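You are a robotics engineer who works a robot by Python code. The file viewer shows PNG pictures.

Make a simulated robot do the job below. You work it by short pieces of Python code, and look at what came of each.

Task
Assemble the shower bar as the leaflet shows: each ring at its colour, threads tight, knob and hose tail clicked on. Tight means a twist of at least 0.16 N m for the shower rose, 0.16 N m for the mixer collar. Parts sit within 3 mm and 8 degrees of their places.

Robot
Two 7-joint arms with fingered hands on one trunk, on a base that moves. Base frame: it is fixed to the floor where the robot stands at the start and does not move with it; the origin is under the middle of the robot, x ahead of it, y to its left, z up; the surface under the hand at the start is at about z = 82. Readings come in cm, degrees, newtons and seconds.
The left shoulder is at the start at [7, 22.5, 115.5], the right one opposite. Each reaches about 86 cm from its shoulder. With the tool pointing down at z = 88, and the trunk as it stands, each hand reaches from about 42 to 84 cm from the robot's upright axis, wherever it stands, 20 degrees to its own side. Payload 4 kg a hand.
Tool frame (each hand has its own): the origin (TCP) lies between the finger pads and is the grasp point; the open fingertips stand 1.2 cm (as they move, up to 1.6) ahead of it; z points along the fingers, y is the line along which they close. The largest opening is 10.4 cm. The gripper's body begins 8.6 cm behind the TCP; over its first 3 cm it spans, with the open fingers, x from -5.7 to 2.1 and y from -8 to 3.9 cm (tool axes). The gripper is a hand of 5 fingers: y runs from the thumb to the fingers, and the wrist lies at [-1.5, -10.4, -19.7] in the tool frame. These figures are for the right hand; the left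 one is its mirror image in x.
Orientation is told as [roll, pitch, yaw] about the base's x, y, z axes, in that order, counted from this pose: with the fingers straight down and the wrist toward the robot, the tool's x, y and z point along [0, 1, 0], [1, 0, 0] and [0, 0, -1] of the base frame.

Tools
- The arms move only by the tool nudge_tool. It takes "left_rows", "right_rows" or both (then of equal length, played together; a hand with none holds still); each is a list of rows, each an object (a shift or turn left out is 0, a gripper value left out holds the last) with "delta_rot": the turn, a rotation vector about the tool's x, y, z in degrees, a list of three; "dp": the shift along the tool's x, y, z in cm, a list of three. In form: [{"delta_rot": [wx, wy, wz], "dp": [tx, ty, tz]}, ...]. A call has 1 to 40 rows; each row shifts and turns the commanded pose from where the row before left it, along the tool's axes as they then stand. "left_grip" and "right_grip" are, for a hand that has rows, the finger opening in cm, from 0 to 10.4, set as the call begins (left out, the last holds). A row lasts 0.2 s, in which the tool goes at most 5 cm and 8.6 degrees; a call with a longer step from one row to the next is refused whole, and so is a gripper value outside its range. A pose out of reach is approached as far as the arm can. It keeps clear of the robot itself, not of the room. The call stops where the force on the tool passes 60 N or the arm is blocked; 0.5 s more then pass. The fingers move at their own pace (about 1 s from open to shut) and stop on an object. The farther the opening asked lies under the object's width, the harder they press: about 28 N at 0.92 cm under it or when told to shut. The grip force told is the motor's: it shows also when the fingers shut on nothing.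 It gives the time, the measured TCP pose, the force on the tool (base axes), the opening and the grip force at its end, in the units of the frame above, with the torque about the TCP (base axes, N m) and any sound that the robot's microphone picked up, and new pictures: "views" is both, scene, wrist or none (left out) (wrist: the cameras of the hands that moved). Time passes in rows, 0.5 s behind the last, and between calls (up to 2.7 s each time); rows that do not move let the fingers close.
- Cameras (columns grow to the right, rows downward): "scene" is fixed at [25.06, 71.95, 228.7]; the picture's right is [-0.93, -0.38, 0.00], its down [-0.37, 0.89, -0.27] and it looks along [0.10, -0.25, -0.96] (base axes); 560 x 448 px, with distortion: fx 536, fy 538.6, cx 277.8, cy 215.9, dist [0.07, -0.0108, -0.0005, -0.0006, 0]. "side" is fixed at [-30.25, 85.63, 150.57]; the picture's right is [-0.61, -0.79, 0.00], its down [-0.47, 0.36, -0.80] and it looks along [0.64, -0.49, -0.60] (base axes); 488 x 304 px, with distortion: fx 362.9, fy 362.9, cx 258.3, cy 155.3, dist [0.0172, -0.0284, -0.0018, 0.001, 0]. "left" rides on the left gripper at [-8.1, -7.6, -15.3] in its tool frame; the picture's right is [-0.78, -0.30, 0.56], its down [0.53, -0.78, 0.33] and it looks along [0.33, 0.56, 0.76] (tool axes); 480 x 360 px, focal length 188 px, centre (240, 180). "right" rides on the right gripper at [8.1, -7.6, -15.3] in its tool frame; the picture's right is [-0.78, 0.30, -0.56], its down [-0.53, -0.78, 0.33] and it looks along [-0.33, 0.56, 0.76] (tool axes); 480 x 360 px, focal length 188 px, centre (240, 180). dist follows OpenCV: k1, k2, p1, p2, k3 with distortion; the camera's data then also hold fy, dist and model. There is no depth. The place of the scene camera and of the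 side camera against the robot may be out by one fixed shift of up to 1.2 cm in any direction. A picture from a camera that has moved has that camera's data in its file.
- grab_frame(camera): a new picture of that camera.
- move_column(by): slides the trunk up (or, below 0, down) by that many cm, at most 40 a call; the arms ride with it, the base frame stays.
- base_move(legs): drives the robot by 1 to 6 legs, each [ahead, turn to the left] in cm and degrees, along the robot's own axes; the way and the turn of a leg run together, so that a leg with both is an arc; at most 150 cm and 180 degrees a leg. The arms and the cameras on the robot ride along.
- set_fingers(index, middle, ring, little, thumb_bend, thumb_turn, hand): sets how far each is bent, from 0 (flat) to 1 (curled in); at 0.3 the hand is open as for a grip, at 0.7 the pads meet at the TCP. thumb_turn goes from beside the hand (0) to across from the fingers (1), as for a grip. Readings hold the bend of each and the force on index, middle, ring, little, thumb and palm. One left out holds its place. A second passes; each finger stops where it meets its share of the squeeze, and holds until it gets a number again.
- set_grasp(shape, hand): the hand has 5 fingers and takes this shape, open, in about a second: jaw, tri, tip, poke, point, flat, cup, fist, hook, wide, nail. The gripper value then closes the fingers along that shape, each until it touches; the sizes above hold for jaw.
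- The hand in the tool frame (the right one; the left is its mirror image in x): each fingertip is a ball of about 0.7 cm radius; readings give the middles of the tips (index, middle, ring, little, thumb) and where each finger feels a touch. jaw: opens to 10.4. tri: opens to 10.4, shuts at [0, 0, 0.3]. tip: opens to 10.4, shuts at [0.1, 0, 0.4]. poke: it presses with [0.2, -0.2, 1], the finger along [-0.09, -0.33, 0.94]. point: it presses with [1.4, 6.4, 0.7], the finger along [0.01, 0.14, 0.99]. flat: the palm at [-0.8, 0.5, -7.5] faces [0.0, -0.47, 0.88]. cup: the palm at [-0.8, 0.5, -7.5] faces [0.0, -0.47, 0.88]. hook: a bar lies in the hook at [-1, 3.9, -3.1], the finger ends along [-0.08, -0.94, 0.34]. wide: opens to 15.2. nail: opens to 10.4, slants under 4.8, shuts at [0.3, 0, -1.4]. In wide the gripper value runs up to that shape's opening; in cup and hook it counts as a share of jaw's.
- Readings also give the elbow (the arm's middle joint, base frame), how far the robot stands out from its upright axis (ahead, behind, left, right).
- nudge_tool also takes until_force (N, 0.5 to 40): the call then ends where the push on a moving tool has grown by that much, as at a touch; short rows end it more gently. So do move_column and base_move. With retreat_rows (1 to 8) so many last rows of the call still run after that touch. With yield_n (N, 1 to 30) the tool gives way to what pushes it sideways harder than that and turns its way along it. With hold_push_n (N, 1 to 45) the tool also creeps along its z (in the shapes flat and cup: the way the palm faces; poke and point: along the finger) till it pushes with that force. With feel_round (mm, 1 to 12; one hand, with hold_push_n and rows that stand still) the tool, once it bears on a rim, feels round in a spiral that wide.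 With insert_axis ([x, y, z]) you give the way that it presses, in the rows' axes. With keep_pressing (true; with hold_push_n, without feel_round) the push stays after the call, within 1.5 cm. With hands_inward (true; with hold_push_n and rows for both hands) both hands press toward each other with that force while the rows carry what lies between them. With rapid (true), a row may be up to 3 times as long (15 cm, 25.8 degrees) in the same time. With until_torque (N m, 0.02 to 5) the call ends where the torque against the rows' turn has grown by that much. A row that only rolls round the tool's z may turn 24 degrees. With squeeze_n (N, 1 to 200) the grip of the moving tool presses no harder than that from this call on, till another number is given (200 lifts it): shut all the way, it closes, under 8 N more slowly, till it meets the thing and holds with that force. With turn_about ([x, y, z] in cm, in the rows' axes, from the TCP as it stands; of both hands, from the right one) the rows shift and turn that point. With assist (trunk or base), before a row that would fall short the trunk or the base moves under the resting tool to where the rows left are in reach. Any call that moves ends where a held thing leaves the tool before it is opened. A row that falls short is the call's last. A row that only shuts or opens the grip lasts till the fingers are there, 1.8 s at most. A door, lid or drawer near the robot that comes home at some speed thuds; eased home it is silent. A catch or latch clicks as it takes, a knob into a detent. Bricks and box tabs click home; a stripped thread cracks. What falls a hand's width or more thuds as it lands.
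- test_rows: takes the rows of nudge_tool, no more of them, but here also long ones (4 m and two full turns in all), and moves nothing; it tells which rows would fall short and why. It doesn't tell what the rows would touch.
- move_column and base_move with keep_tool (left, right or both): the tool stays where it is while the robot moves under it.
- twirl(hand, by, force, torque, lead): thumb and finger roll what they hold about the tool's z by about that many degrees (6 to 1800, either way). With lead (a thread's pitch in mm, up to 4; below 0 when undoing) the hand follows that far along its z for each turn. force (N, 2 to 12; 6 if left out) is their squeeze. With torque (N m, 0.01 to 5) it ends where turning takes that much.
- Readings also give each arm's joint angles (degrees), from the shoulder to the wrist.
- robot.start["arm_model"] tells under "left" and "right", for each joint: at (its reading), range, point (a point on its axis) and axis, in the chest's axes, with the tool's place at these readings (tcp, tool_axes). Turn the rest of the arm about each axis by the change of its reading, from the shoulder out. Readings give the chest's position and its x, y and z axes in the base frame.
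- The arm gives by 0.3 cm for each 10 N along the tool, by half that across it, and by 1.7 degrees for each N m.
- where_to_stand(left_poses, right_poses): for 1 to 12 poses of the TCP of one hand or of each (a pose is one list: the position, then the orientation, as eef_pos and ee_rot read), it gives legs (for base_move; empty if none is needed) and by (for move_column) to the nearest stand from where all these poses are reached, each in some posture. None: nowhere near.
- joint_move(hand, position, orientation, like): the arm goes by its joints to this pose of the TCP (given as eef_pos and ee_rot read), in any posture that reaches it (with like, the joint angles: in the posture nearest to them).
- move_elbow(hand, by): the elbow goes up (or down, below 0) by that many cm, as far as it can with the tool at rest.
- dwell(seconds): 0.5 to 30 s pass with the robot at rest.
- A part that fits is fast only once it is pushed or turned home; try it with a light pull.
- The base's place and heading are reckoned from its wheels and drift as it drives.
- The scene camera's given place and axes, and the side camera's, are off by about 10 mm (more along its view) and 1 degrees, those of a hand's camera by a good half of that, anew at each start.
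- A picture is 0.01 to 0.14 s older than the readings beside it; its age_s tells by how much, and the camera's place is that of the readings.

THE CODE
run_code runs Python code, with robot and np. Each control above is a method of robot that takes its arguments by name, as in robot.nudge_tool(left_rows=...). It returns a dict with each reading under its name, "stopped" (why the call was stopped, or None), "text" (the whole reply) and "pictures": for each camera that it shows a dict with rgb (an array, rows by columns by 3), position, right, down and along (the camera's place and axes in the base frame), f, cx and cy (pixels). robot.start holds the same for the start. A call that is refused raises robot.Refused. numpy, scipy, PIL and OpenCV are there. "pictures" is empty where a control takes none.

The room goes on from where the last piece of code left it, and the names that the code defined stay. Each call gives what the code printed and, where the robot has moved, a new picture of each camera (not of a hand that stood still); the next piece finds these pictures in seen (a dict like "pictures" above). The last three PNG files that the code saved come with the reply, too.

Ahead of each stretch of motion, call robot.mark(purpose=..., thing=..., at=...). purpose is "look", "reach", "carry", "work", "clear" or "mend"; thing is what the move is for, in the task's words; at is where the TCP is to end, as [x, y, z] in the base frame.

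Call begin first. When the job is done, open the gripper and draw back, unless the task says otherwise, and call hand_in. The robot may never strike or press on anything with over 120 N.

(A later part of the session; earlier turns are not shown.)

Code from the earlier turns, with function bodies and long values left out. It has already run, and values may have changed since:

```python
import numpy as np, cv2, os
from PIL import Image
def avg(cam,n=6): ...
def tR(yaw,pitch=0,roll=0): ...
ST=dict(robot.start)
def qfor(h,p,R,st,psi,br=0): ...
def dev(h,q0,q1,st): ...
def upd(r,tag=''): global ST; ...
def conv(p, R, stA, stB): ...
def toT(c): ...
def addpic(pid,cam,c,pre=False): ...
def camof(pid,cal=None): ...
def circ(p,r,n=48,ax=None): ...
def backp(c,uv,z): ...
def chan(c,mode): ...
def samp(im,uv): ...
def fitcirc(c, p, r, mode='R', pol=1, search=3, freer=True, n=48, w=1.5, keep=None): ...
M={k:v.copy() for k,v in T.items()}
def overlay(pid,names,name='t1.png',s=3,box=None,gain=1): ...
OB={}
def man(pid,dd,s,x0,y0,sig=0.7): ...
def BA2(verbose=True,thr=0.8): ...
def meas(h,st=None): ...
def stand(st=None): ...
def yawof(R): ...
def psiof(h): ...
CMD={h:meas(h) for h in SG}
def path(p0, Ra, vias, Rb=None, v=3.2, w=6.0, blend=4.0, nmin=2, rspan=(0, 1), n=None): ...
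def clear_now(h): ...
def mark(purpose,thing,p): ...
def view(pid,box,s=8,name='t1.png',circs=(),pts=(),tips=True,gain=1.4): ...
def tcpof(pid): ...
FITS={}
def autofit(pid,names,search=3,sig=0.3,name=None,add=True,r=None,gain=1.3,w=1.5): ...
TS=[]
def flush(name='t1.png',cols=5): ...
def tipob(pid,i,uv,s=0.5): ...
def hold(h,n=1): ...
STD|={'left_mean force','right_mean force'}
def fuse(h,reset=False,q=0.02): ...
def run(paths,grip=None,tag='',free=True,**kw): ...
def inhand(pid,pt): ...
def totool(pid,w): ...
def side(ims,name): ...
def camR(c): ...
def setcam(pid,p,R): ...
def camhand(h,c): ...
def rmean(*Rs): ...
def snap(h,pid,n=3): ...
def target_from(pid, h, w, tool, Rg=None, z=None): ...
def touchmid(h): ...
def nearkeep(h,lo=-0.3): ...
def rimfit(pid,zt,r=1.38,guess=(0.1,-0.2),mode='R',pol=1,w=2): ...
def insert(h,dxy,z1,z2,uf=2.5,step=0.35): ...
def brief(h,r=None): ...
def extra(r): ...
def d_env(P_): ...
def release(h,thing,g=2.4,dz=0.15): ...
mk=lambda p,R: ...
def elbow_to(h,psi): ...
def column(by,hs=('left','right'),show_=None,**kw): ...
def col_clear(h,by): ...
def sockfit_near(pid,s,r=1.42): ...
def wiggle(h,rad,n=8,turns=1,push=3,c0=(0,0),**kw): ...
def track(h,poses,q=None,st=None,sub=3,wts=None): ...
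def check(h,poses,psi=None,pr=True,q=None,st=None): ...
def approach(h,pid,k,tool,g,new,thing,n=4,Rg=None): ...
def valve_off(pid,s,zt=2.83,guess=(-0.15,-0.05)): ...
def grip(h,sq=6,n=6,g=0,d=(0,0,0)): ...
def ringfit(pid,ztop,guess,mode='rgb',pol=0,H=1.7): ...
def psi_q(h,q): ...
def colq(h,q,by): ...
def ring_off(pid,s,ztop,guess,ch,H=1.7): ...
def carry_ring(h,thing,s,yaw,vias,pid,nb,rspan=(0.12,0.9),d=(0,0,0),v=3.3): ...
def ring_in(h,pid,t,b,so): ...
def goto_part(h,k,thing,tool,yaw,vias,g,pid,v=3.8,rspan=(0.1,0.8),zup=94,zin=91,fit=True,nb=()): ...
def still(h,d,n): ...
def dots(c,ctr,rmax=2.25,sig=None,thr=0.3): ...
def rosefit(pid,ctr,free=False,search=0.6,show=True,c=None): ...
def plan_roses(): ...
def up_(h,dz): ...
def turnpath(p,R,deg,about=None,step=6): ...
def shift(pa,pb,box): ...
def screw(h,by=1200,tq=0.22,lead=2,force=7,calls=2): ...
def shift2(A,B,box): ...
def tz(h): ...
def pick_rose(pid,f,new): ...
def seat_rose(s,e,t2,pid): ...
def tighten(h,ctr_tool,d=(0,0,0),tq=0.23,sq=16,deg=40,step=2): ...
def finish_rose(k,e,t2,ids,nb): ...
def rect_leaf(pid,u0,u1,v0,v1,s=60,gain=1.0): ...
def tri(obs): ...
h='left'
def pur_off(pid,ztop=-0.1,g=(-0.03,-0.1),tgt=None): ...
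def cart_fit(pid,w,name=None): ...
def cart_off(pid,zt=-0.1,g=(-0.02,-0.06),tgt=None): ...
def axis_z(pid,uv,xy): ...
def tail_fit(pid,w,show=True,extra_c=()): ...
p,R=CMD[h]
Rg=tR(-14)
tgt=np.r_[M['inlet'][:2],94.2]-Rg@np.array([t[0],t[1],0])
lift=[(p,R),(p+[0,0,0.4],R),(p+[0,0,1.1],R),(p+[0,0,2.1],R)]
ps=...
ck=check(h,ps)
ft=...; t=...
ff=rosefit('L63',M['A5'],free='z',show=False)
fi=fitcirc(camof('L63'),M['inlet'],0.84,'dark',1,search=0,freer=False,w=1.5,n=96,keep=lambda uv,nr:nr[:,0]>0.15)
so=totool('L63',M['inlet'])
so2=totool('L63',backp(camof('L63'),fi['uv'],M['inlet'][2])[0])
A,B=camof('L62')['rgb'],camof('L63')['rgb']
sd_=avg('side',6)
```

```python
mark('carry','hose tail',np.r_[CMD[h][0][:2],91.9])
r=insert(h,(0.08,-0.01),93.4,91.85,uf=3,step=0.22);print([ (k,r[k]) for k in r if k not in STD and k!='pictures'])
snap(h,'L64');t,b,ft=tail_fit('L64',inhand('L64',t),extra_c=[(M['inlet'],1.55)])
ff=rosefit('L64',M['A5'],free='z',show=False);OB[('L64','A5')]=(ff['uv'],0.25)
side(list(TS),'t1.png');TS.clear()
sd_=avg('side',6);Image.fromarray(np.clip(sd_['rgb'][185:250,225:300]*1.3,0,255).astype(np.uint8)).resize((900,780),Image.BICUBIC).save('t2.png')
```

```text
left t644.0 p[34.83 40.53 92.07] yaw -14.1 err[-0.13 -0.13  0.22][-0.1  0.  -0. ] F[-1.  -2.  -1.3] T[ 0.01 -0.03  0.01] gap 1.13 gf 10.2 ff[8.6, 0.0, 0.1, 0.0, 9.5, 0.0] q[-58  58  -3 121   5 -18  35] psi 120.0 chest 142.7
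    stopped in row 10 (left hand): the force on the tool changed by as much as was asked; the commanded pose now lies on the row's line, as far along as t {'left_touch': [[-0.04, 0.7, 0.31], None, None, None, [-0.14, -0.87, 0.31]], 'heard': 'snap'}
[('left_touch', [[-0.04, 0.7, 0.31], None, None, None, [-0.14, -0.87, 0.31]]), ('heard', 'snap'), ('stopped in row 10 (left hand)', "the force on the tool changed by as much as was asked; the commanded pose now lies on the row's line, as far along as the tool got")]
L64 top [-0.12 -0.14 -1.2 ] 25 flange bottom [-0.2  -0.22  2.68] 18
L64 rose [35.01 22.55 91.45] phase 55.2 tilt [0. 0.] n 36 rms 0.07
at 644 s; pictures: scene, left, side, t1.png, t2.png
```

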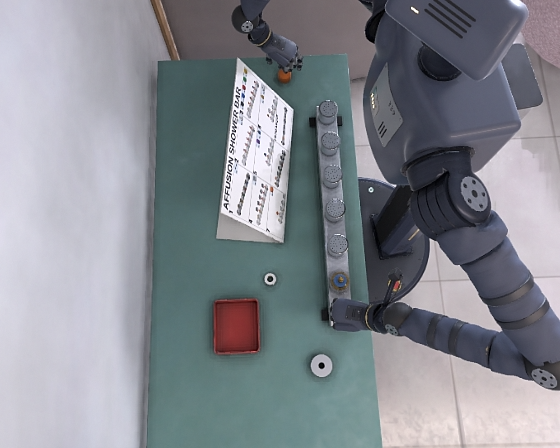

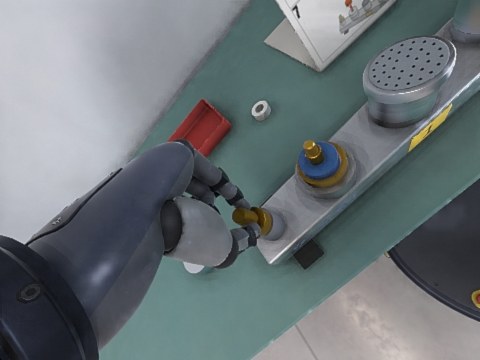

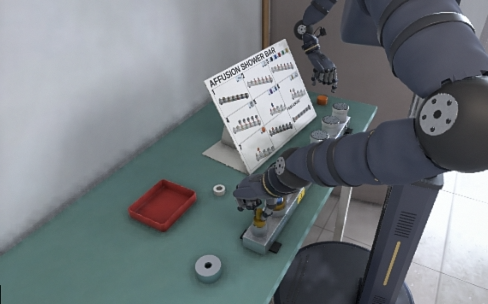

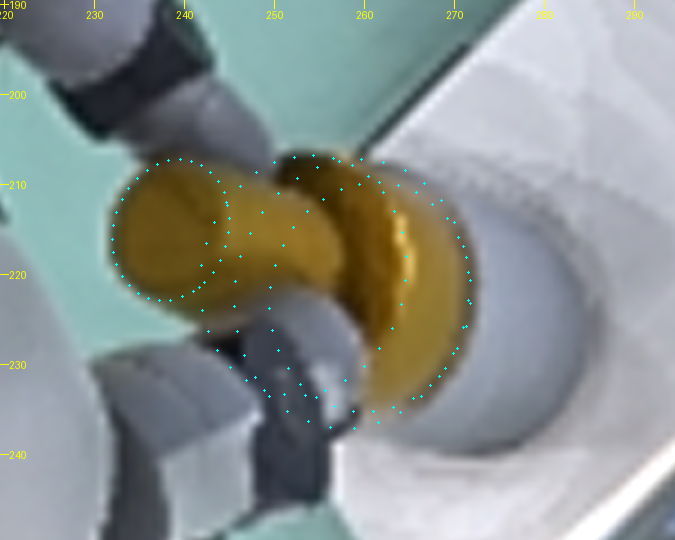

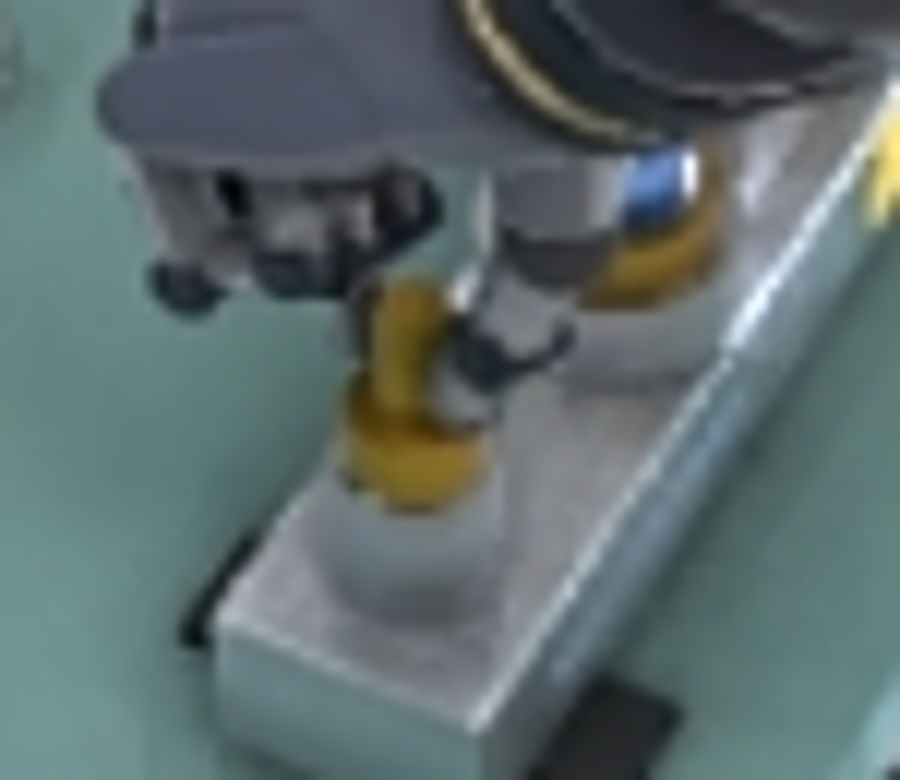

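```python
mark('work','hose tail',CMD[h][0])
p,R=CMD[h]
r=run({h:[(p,R)]+[(p-[0,0,d],R) for d in (0.12,0.24,0.36,0.48)]},until_force=7);print(r.get('heard'))
p1,R=CMD[h]
r=run({h:[(p1,R)]+[(p1+[0,0,d],R) for d in (0.15,0.27,0.36,0.44,0.44,0.44)]},until_force=9);print(r.get('heard'),r.get('left_mean force'))
snap(h,'L65');t,b,ft=tail_fit('L65',inhand('L65',t),extra_c=[(M['inlet'],1.55)])
print(shift2(camof('L64')['rgb'],camof('L65')['rgb'],(229,205,250,225)),shift2(camof('L64')['rgb'],camof('L65')['rgb'],(300,135,350,195)))
side(list(TS),'t1.png');TS.clear()
```

```text
left t645.5 p[34.86 40.53 92.05] yaw -14.1 err[ 0.03 -0.    0.46][0. 0. 0.] F[ 0.1 -2.   0.8] T[0.   0.01 0.  ] gap 1.01 gf 10.4 ff[9.1, 0.1, 0.1, 0.1, 9.4, 0.0] q[-58  59  -3 121   5 -18  35] psi 120.0 chest 142.56
    stopped in row 4 (left hand): the force on the tool changed by as much as was asked; the commanded pose now lies on the row's line, as far along as th {'left_touch': [[-0.08, 0.7, 0.44], None, None, None, [-0.17, -0.89, 0.24]]}
None
left t646.8 p[34.98 40.67 92.2 ] yaw -14.0 err[ 0.12  0.14 -0.29][-0.1  0.1  0.1] F[-0.8 -3.6 -5.8] T[-0.03  0.   -0.02] gap 1.03 gf 10.0 ff[8.6, 0.0, 0.0, 0.0, 7.9, 0.0] q[-59  59  -2 121   5 -18  35] psi 121.0 chest 142.75
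     {'left_touch': [[-0.01, 0.74, 0.5], None, None, None, [-0.08, -0.86, 0.37]]}
None [1.38, -3.43, -5.86]
L65 top [-0.27 -0.21 -1.2 ] 24 flange bottom [-0.3  -0.25  2.68] 21
(array([1.28, 0.13]), 0.96) (array([1.13, 0.3 ]), 0.898)
at 647 s; pictures: scene, side, t1.png
```

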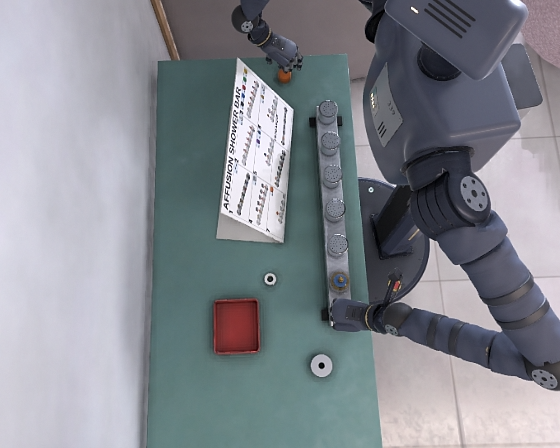

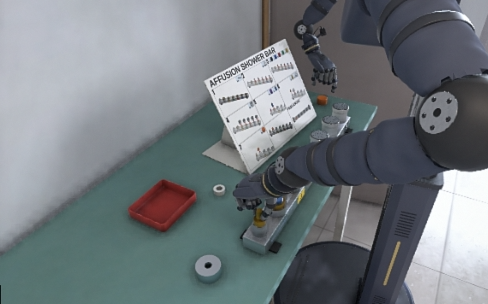

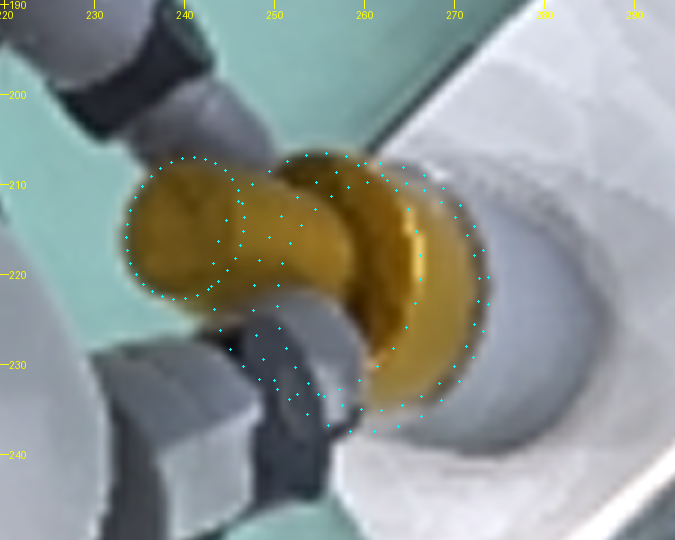

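```python
p,R=CMD[h];print(M['collar'].round(2))
for yaw in [-20,0,15,30,45]:
    Rg=tR(yaw);tgt=M['collar']+[0,0,2.0]
    ps=path(p,R,[np.r_[p[:2],95.6],np.r_[tgt[:2]+[-0.5,-1],93],tgt],Rg,v=3.2,rspan=(0.15,0.9),blend=2.5);ck=check(h,ps)
    c2=check(h,path(tgt,Rg,[tgt-[0,0,2.3]]),q=ck[3])
    c3=check(h,path(tgt-[0,0,2.3],Rg,[np.r_[tgt[:2],93],[41.5,38,97],[35,32.1,97.2],[35,32.1,95.8]],tR(-15),rspan=(0.2,0.9)),q=c2[3]);print()
```

```text
[40.66 53.36 84.72]
check left 9 rows; hand 23.9 arm 40.2 self 18.1 end q [-16  75 -44  90  10   7  45] margin [ -1  66 103  18 147  97 127] | every row is in reach
check left 2 rows; hand 31.1 arm 43.3 self 19.4 end q [-12  72 -48  86   8   8  46] margin [ 50  72  99  54 154 107 126] | not tested
check left 13 rows; hand 19.6 arm 36.8 self 11.7 end q [-55  52 -11 134  -3 -34  34] margin [ 10  65  99   8 144  80 126] | not tested

check left 9 rows; hand 23.9 arm 40.2 self 18.1 end q [-37  63 -14  96  17  -9  40] margin [  0  78 133  18 147  97 129] | every row is in reach
check left 2 rows; hand 32.5 arm 41.0 self 18.3 end q [-32  61 -19  92  17  -7  39] margin [ 29  84 128  48 147 106 132] | not tested
check left 13 rows; hand 19.6 arm 36.6 self 11.7 end q [-55  53 -12 134  -4 -34  36] margin [ 10  76 128   8 147  80 128] | not tested

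check left 9 rows; hand 23.9 arm 39.8 self 16.8 end q [-40  51  -3 100  12 -22  44] margin [  0  74 139  18 149  92 127] | every row is in reach
check left 2 rows; hand 29.9 arm 38.9 self 16.4 end q [-37  49  -6  95  12 -19  43] margin [ 26  72 141  44 152  93 128] | not tested
check left 13 rows; hand 19.6 arm 36.4 self 11.7 end q [-55  52 -11 134  -3 -34  34] margin [ 10  72 136   8 149  79 126] | not tested

check left 12 rows; hand 23.9 arm 37.4 self 14.6 end q [-39  40   3 103   5 -33  50] margin [  0  63 138  19 152  79 122] | every row is in reach
check left 2 rows; hand 27.4 arm 36.6 self 14.1 end q [-37  38   1  98   4 -31  49] margin [ 27  61 144  41 159  82 122] | not tested
check left 13 rows; hand 19.6 arm 36.1 self 11.7 end q [-55  51 -11 134  -3 -34  33] margin [ 10  61 136   8 154  76 121] | not tested

check left 16 rows; hand 23.9 arm 34.9 self 12.3 end q [-36  30   7 105  -2 -44  56] margin [  0  53 137  18 155  69 116] | every row is in reach
check left 2 rows; hand 25.5 arm 34.0 self 11.9 end q [-34  28   5 100  -4 -41  56] margin [ 30  51 140  39 160  71 116] | not tested
check left 17 rows; hand 19.6 arm 34.0 self 11.7 end q [-55  51 -10 134  -2 -34  32] margin [ 10  51 137   8 158  65 116] | not tested
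at 647 s; pictures: scene, side
```

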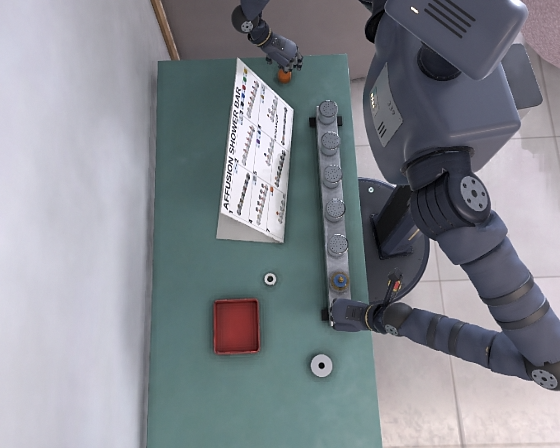

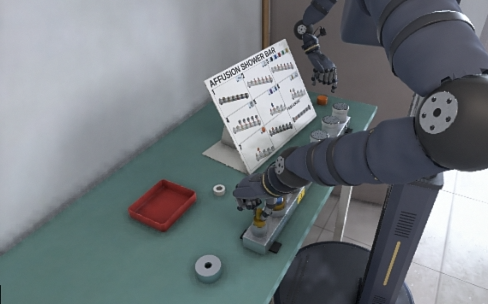

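```python
p,R=CMD[h];mark('clear','hose tail',p+[0,0,1])
run({h:[(p,R),(p-[0,0,0.15],R),(p-[0,0,0.15],R)]},grip=5.0)
p,R=CMD[h];Rg=tR(15);tgt=M['collar']-Rg@np.array([0.0,0.0,2.0])
ps=path(p,R,[p+[0.5,3,1.2],np.r_[tgt[:2]+[-0.5,-0.8],91.5],tgt],Rg,v=3.0,rspan=(0.15,0.9),blend=2.5);ck=check(h,ps)
print([q[0].round(1).tolist() for q in ps])
if ck[2]:
    mark('reach','mixer collar',tgt);run({h:ps},grip=7.4)
    snap(h,'L66');autofit('L66',['collar'],search=3);w=FITS[('L66','collar')]['p'];print(totool('L66',w).round(2))
    fh=fitcirc(camof('L66'),w,0.75,'dark',1,search=2,w=1.5);print(fh['p'].round(2),fh['r'],totool('L66',fh['p']).round(2));TS.clear()
    view('L66',(205,170,315,275),8,'t1.png',[(w,2.83),(fh['p'],fh['r']),(np.r_[w[:2],82.17],2.83)],tips=True,gain=1.2)
```

```text
left t647.7 p[35.04 40.71 92.26] yaw -14.1 err[0.11 0.11 0.07][ 0.  -0.1 -0.1] F[-0.3  0.   0.5] T[-0.01 -0.   -0.01] gap 1.9 gf 0.1 ff[0.0, 0.0, 0.0, 0.0, 0.0, 0.0] q[-59  59  -2 121   5 -18  35] psi 120.0 chest 142.76
check left 9 rows; hand 23.9 arm 39.8 self 16.8 end q [-40  51  -3 100  13 -22  44] margin [  4  74 142  23 149  92 127] | every row is in reach
[[35.0, 40.6, 92.2], [35.1, 41.4, 92.5], [35.4, 43.0, 93.0], [36.4, 45.3, 93.0], [37.5, 47.5, 92.6], [38.7, 49.7, 92.1], [39.8, 51.8, 91.3], [40.4, 52.9, 89.2], [40.6, 53.2, 87.5], [40.7, 53.4, 86.7]]
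left t650.1 p[40.64 53.52 86.64] yaw 15.3 err[-0.02  0.17 -0.08][-0.2  0.1  0.3] F[-0.1 -0.4  0. ] T[-0.   -0.03  0.  ] gap 7.82 gf 0.1 ff[0.0, 0.1, 0.0, 0.1, 0.1, 0.0] q[-40  51  -3 100  14 -22  43] psi 99.0 chest 142.73
L66 collar d [-0.07 -0.05] r 2.807 rms 0.15 n 34 uv [255.7 220.4]
[-0.11 -0.08  1.96]
[40.59 53.33 84.72] 0.8125101912260791 [-0.09 -0.08  1.96]
at 650 s; pictures: scene, left, side, t1.png
```

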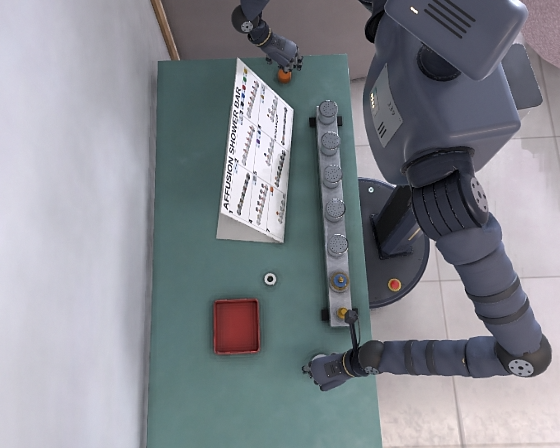

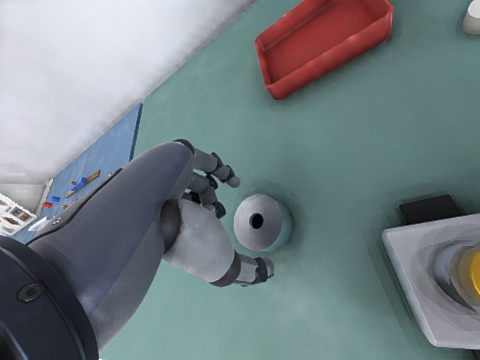

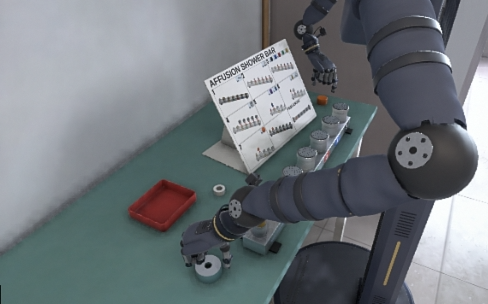

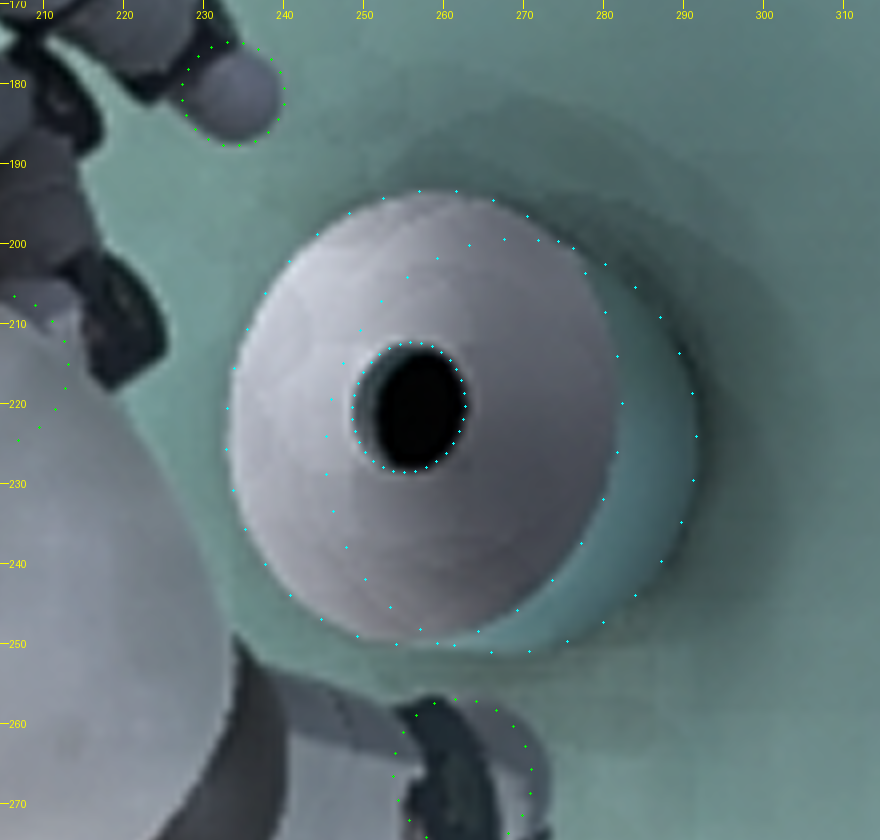

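```python
p,R=CMD[h];tgt=p+R@np.array([-0.1,-0.03,2.31])
mark('reach','mixer collar',tgt);run({h:path(p,R,[tgt],n=3)},grip=6.8)
grip(h,sq=10,n=3);print(ST.get('left_touch'))
def col_off(pid,zt=-0.35,g=(0,-0.05),extra_c=()):
    c=camof(pid)
    ft=fitcirc(c,inhand(pid,[g[0],g[1],zt]),2.81,'rgb',0,search=1.5,freer=False,w=1.5,keep=lambda uv,nr:(np.abs(nr[:,1])<0.85));t=totool(pid,ft['p'])
    fh=fitcirc(c,ft['p'],0.8,'rgb',0,search=0,freer=False,w=1.5);hh=totool(pid,fh['p']) if fh else t*np.nan
    fb=fitcirc(c,inhand(pid,[t[0],t[1],zt+2.55]),2.81,'rgb',0,search=0,freer=False,w=1.5,keep=lambda uv,nr:(nr[:,0]>0.2));b=totool(pid,fb['p']) if fb else t*np.nan
    TS.append(view(pid,(205,175,305,262),7,None,[(ft['p'],2.81)]+([(fh['p'],0.8)] if fh else [])+([(fb['p'],2.81)] if fb else [])+list(extra_c),tips=False,gain=1.2))
    print(pid,'top',t.round(2),ft['n'],'hole',hh.round(2),fh['n'] if fh else 0,'bottom',b.round(2),fb['n'] if fb else 0);return t,hh,b
snap(h,'L67');t,hh,b=col_off('L67')
p,R=CMD[h];Rg=tR(-15);tgt=np.r_[M['mix'][:2],95.6]-Rg@np.array([t[0],t[1],0])
ps=path(p,R,[np.r_[p[:2]+[0.3,-0.3],93],[41.5,39,97],np.r_[tgt[:2]+[0.3,0],97],tgt],Rg,v=3.2,rspan=(0.2,0.9),blend=3);ck=check(h,ps)
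print([q[0].round(1).tolist() for q in ps])
if 4.4<ST['left_finger_gap']<5.6 and np.abs(t[:2]).max()<0.3 and ck[2] and ck[0]>2.5:
    mark('carry','mixer collar',tgt);run({h:ps})
    snap(h,'L68');t,hh,b=col_off('L68',g=t,extra_c=[(np.r_[M['mix'][:2],88.2],2.8)])
side(list(TS),'t1.png');TS.clear()
```

```text
left t651.1 p[40.64 53.42 84.38] yaw 15.3 err[0.  0.1 0. ][-0.   0.   0.2] F[-0.1  0.4 -0.7] T[-0.02 -0.01  0.01] gap 7.0 gf 0.0 ff[0.0, 0.0, 0.0, 0.1, 0.0, 0.0] q[-37  49  -6  96  13 -20  42] psi 98.0 chest 142.73
left t653.0 p[40.62 53.4  84.38] yaw 15.3 err[-0.02  0.04  0.  ][-0.   0.1  0.1] F[-0.6 -1.1  0.4] T[-0.05  0.02  0.  ] gap 4.93 gf 10.0 ff[9.0, 0.0, 0.0, 0.0, 8.9, 0.1] q[-37  49  -6  96  13 -20  42] psi 98.0 chest 142.73
     {'left_touch': [[0.05, 2.85, 0.37], None, None, None, [-0.16, -2.66, 0.32]]}
[[0.05, 2.85, 0.37], None, None, None, [-0.16, -2.66, 0.32]]
L67 top [-0.04 -0.01 -0.35] 19 hole [-0.05 -0.01 -0.35] 38 bottom [-0.04 -0.05  2.2 ] 16
check left 13 rows; hand 19.5 arm 36.6 self 11.8 end q [-55  51 -11 134  -3 -34  33] margin [ 11  72 136   8 148  79 127] | every row is in reach
[[40.6, 53.4, 84.4], [40.7, 53.3, 85.4], [40.7, 53.3, 87.3], [40.8, 53.1, 90.3], [41.0, 52.0, 92.9], [41.1, 49.3, 94.1], [41.2, 46.5, 94.9], [41.3, 43.6, 95.7], [41.3, 40.8, 96.5], [40.4, 38.1, 96.9], [38.6, 35.8, 97.0], [36.6, 33.6, 97.0], [35.3, 32.3, 96.5], [35.0, 32.1, 95.6]]
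left t656.1 p[34.97 31.97 95.53] yaw -15.1 err[-0.03 -0.16 -0.07][ 0.1 -0.1 -0.1] F[ 0.1  1.4 -1.4] T[ 0.04 -0.03  0.03] gap 4.92 gf 9.8 ff[8.9, 0.0, 0.0, 0.0, 8.8, 0.2] q[-55  51 -11 134  -3 -33  33] psi 105.0 chest 142.69
     {'left_touch': [[0.17, 2.84, 0.42], None, None, None, [-0.15, -2.72, 0.26]]}
L68 top [-0.05 -0.02 -0.35] 21 hole [-0.07 -0.08 -0.35] 25 bottom [-0.12 -0.05  2.2 ] 14
at 656 s; pictures: scene, left, side, t1.png
```

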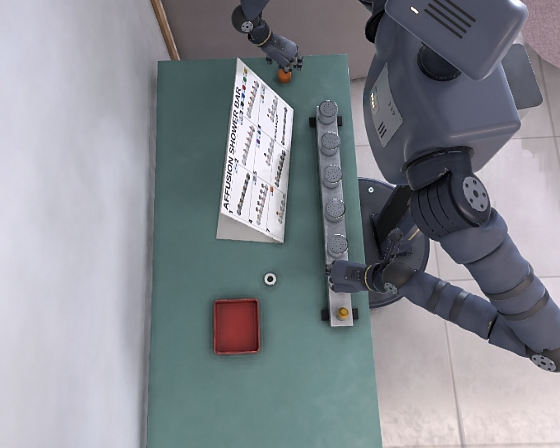

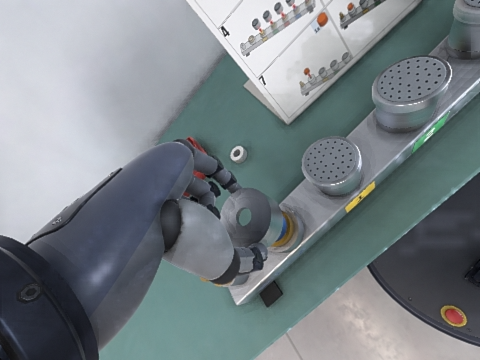

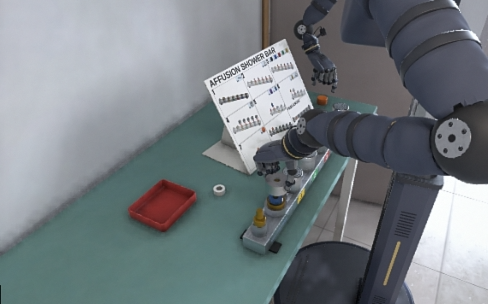

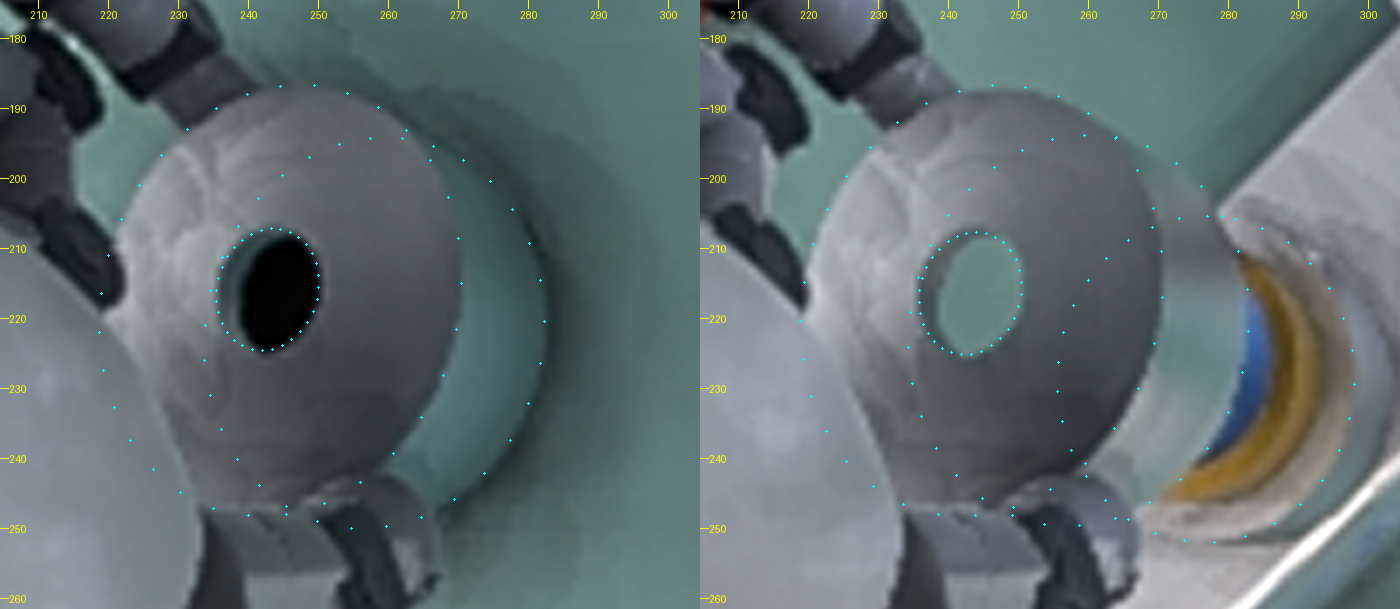

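```python
for k in ['A5','A4']:
    ff=rosefit('L68',M[k],free='z',show=False);OB[('L68',k)]=(ff['uv'],0.25)
OB.pop(('L64','A5'),None)
BA2(verbose=False);so=totool('L68',M['mix']);print('mixer in tool',so.round(2),tcpof('L68')[0].round(2),CMD[h][0].round(2))
d=so[:2]-np.array([-0.05,-0.03]);print(d)
view('L68',(260,195,310,260),12,'t2.png',[(M['mix'],1.81),(M['mix'],2.25),(np.r_[M['mix'][:2],88.2],2.25),(np.r_[M['mix'][:2],88.2],2.8)],tips=False,gain=1.2)
if np.abs(d).max()<0.3:
    mark('carry','mixer collar',np.r_[CMD[h][0][:2],91.1])
    r=insert(h,d,93.5,90.6,uf=3,step=0.29)
    snap(h,'L69');t,hh,b=col_off('L69',g=t,extra_c=[(np.r_[M['mix'][:2],88.2],2.8),(np.r_[M['mix'][:2],93.0],0.43)]);side(list(TS),'t1.png');TS.clear()
```

```text
L68 rose [35.12 22.56 91.44] phase 55.2 tilt [0. 0.] n 36 rms 0.05
L68 rose [35.28 12.55 91.41] phase 9.8 tilt [0. 0.] n 36 rms 0.09
mixer in tool [0.05 0.01 6.05] [34.94 32.04 95.48] [34.98 32.04 95.56]
[0.09953863 0.04231633]
left t659.6 p[35.04 32.17 91.18] yaw -15.1 err[-0.01  0.04  0.58][ 0.  -0.1 -0. ] F[-0.2  0.7 -0.7] T[-0.03  0.01 -0.02] gap 4.95 gf 9.9 ff[9.2, 0.0, 0.1, 0.0, 9.4, 0.0] q[-50  48 -16 126  -4 -29  31] psi 102.0 chest 142.68
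    stopped in row 13 (left hand): the force on the tool changed by as much as was asked; the commanded pose now lies on the row's line, as far along as t {'left_touch': [[-0.05, 2.71, 0.47], None, None, None, [-0.1, -2.81, 0.19]]}
L69 top [-0.07 -0.05 -0.35] 21 hole [-0.14 -0.04 -0.35] 28 bottom [-0.11 -0.08  2.2 ] 15
at 660 s; pictures: scene, left, side, t2.png, t1.png
```

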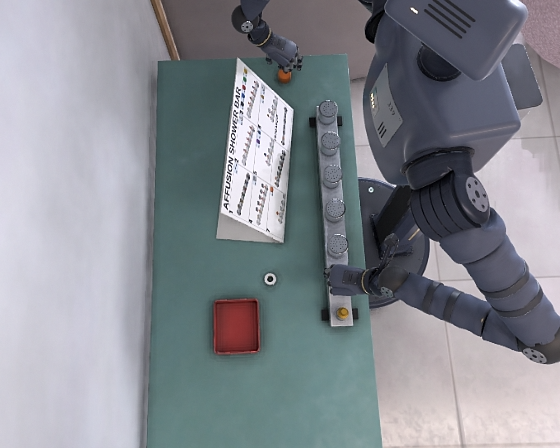

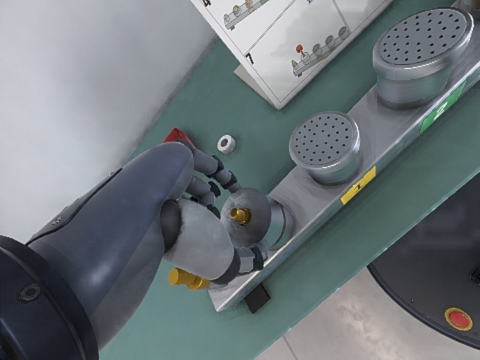

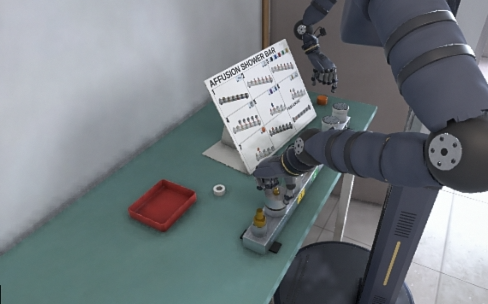

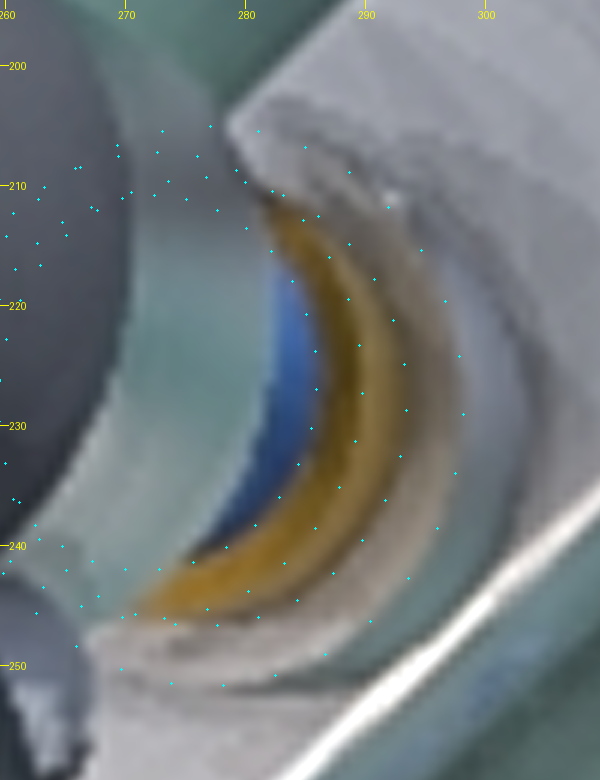

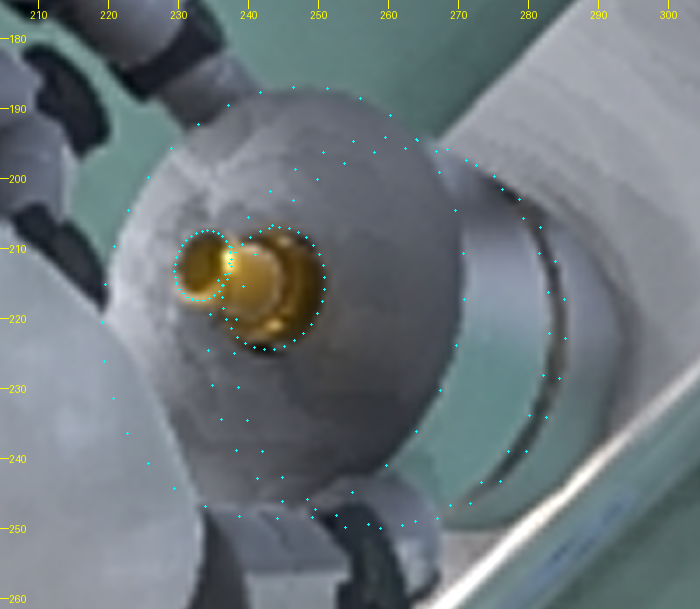

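```python
mark('work','mixer collar',CMD[h][0]+[0,0,-0.6])
tot,r=screw(h,by=1000,tq=0.09,lead=2.7,calls=1);print(r.get('heard'))
snap(h,'L70')
for k in ['A5','A4']:
    ff=rosefit('L70',M[k],free='z',show=False);OB[('L70',k)]=(ff['uv'],0.25)
    ff=rosefit('L69',M[k],free='z',show=False);OB[('L69',k)]=(ff['uv'],0.25)
BA2(verbose=False)
for pid in ['L69','L70']:
    ft=fitcirc(camof(pid),np.r_[M['mix'][:2],91.5 if pid=='L69' else 90.9],2.81,'rgb',0,search=2.5,freer=False,w=1.5,keep=lambda uv,nr:(np.abs(nr[:,1])<0.85));z=axis_z(pid,ft['uv'],M['mix'][:2]);print(pid,'collar top',z,tcpof(pid)[0].round(2),totool(pid,np.r_[M['mix'][:2],z[0]]).round(2))
    TS.append(view(pid,(205,175,305,262),7,None,[(np.r_[M['mix'][:2],z[0]],2.81),(np.r_[M['mix'][:2],z[0]-2.55],2.81),(np.r_[M['mix'][:2],93.0],0.43)],tips=False,gain=1.2))
side(list(TS),'t1.png');TS.clear()
```

```text
left t707.2 p[35.07 32.21 90.65] yaw -15.1 err[0. 0. 0.][0. 0. 0.] F[0.  0.1 0. ] T[0.02 0.01 0.  ] gap 7.27 gf 0.0 ff[0.0, 0.0, 0.0, 0.0, 0.0, 0.0] q[-49  47 -16 124  -4 -28  31] psi 102.0 chest 142.68
   rolled 814.0 strokes 24 | the twist at the wrist rose to the torque asked for
None
L70 rose [35.11 22.55 91.38] phase 55.1 tilt [0. 0.] n 36 rms 0.05
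L69 rose [35.11 22.61 91.32] phase 55.2 tilt [0. 0.] n 36 rms 0.05
L70 rose [35.27 12.53 91.34] phase 9.8 tilt [0. 0.] n 36 rms 0.11
L69 rose [35.25 12.62 91.33] phase 9.7 tilt [0. 0.] n 36 rms 0.1
L69 collar top (np.float64(91.54), np.float64(0.07)) [35.01 32.15 91.22] [-0.06 -0.02 -0.32]
L70 collar top (np.float64(90.94), np.float64(0.24)) [35.08 32.21 90.63] [-0.14 -0.07 -0.31]
at 707 s; pictures: scene, left, side, t1.png
```

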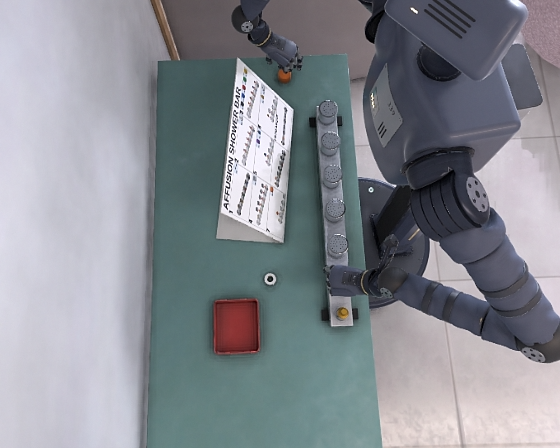

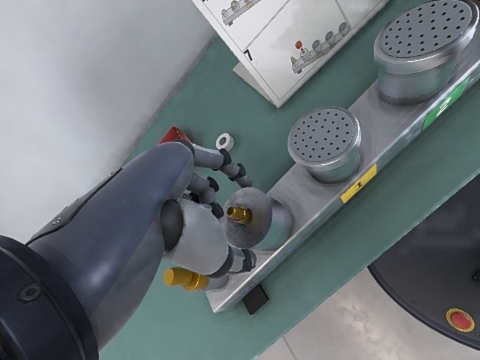

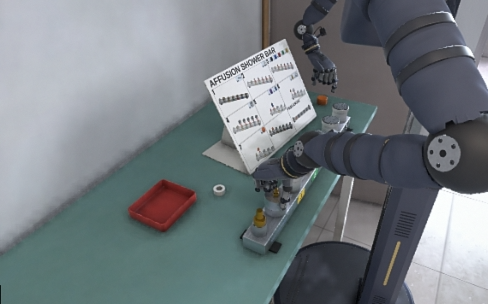

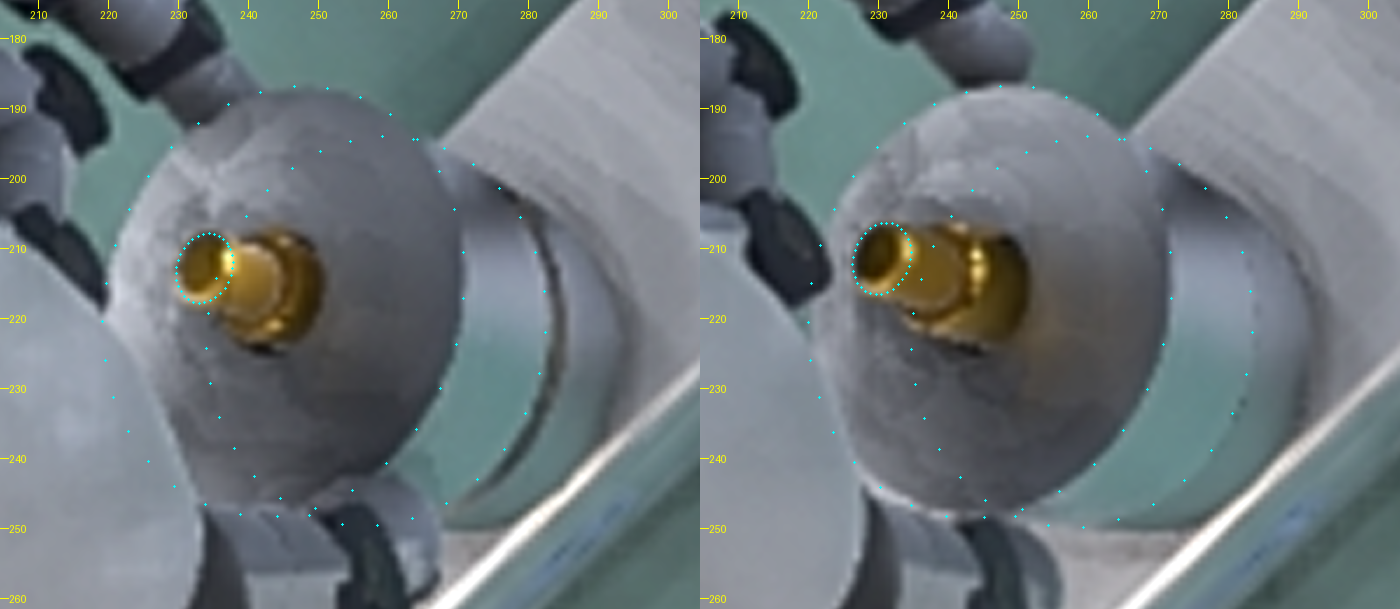

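```python
r=tighten(h,(-0.14,-0.07),d=(-0.1,-0.02,0.1),tq=0.245,deg=24);print(r.get('heard'))
snap(h,'L71')
view('L71',(205,175,305,262),7,'t1.png',[(np.r_[M['mix'][:2],90.94],2.81),(np.r_[M['mix'][:2],93.0],0.43)],tips=False,gain=1.2)
```

```text
left t708.7 p[35.   32.08 90.62] yaw -15.1 err[-0.03 -0.04  0.07][0. 0. 0.] F[-0.8  1.1  1.6] T[0.03 0.02 0.04] gap 4.74 gf 15.8 ff[15.1, 0.1, 0.0, 0.1, 15.7, 0.1] q[-49  47 -16 124  -4 -28  31] psi 102.0 chest 142.69
     {'left_touch': [[-0.08, 2.74, 0.41], None, None, None, [-0.03, -2.67, 0.32]]}
left t710.2 p[35.04 32.18 90.51] yaw -20.8 err[ 0.03  0.11 -0.08][ 0.1 -0.1 18.3] F[1.2 1.2 0.4] T[0.01 0.02 0.22] gap 4.69 gf 16.0 ff[15.1, 0.0, 0.0, 0.1, 15.5, 0.1] q[-47  52 -19 124  -2 -26  29] psi 107.0 chest 142.68
    stopped in row 4 (left hand): the torque grew by the amount asked; the commanded pose is now the measured one {'left_touch': [[0.13, 2.68, 0.42], None, None, None, [-0.27, -2.7, 0.31]]}
   twist before 0.04 after 0.22 wrist turned 5.7
None
at 710 s; pictures: scene, left, side, t1.png
```

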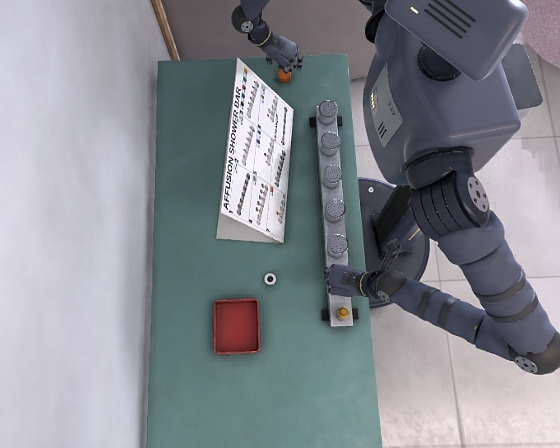

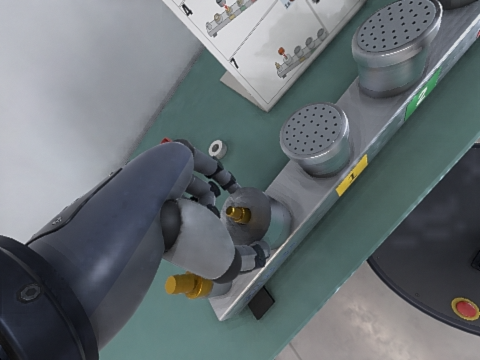

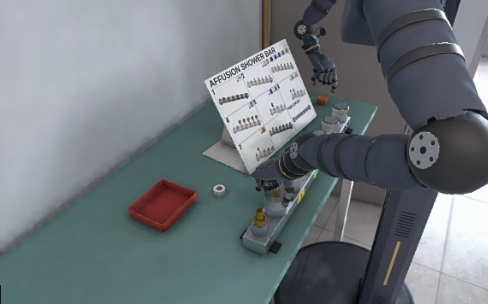

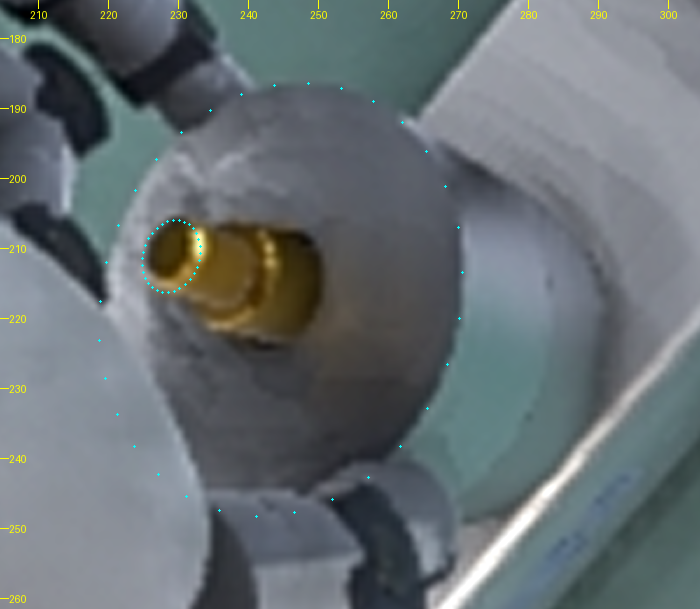

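```python
g=robot.grab_frame(camera='left');print([k for k in g if k!='pictures'][:40])
vals=[]
for i in range(3):
    g=robot.test_rows(left_rows=[dict(dp=[0,0,0],delta_rot=[0,0,0])]);vals.append(g.get('left_torque'))
print(vals)
print(ST['right_joint angles'],CMD['right'][0].round(2),yawof(CMD['right'][1]),M['knob'].round(2))
```

```text
['stopped', 'text', 'taken']
[None, None, None]
[53.0, 69.8, -110.0, 87.4, 105.3, -64.2, -149.2] [ 47.84 -33.51  88.98] 165.0258029138335 [ 47.81 -33.41  84.28]
at 710 s; pictures: scene, side
```

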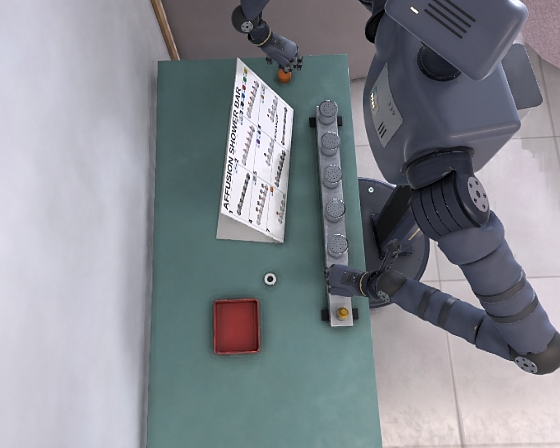

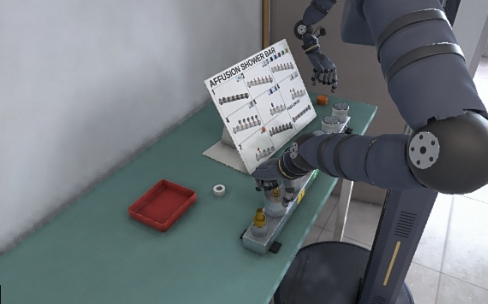

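```python
h='right';p,R=CMD[h]
print(totool('R42',M['knob']).round(2),totool('R42',backp(camof('R42'),OB[('R42','knob')][0],M['knob'][2])[0]).round(2))
t=totool('R42',M['knob']);tgt=p+R@(t-np.array([0.03,-0.12,-0.45]))
ps=path(p,R,[tgt],n=4);ck=check(h,ps)
mark('reach','knob',tgt);run({h:ps},grip=5.6);print('left twist',tz('left'))
snap(h,'R43')
def knob_off(pid,zt=-0.45,g=(0.03,-0.12),extra_c=(),search=2.5):
    c=camof(pid)
    ft=fitcirc(c,inhand(pid,[g[0],g[1],zt]),2.05,'yel',1,search=search,freer=False,w=1.5,keep=lambda uv,nr:(nr[:,0]*0.95-nr[:,1]*0.3>0.0));t=totool(pid,ft['p'])
    fb=fitcirc(c,inhand(pid,[t[0],t[1],zt+2.1]),2.05,'yel',1,search=0,freer=False,w=2,keep=lambda uv,nr:(nr[:,0]*0.95-nr[:,1]*0.3<-0.05));b=totool(pid,fb['p']) if fb else t*np.nan
    TS.append(view(pid,(185,175,275,255),8,None,[(ft['p'],2.05)]+([(fb['p'],2.05)] if fb else [])+list(extra_c),tips=True,gain=1.4))
    print(pid,'top',t.round(2),ft['n'],'bottom',b.round(2),fb['n'] if fb else 0);return t,b
t,b=knob_off('R43');side(list(TS),'t1.png');TS.clear();print(ST['right_fingertips'])
```

```text
[-0.11  0.09  4.7 ] [-0.12  0.09  4.7 ]
check right 4 rows; hand 5.1 arm 6.8 self 18.2 end q [  47   62 -110   77  109  -60 -154] margin [113  77  37  57  55  51  18] | every row is in reach
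right t711.5 p[ 47.57 -33.23  83.73] yaw 165.1 err[-0.1   0.07 -0.1 ][0.1 0.1 0.1] F[ 0.6  0.6 -1.1] T[-0.01 -0.02 -0.01] gap 5.54 gf 0.1 ff[0.1, 0.0, 0.0, 0.0, 0.0, 0.0] q[  46   62 -109   77  108  -60 -154] psi 133.0 chest 142.77
     {'left_touch': [[-0.07, 2.68, 0.44], None, None, None, [-0.17, -2.71, 0.29]]}
left twist 0.3
R43 top [ 0.18 -0.27 -0.45] 15 bottom [-0.02 -0.2   1.65] 20
[[0.0, 3.37, 0.39], [-0.96, -0.48, -4.68], [-2.51, -0.76, -5.46], [-3.58, -0.78, -6.15], [0.02, -3.62, 0.37]]
at 711 s; pictures: scene, right, side, t1.png
```

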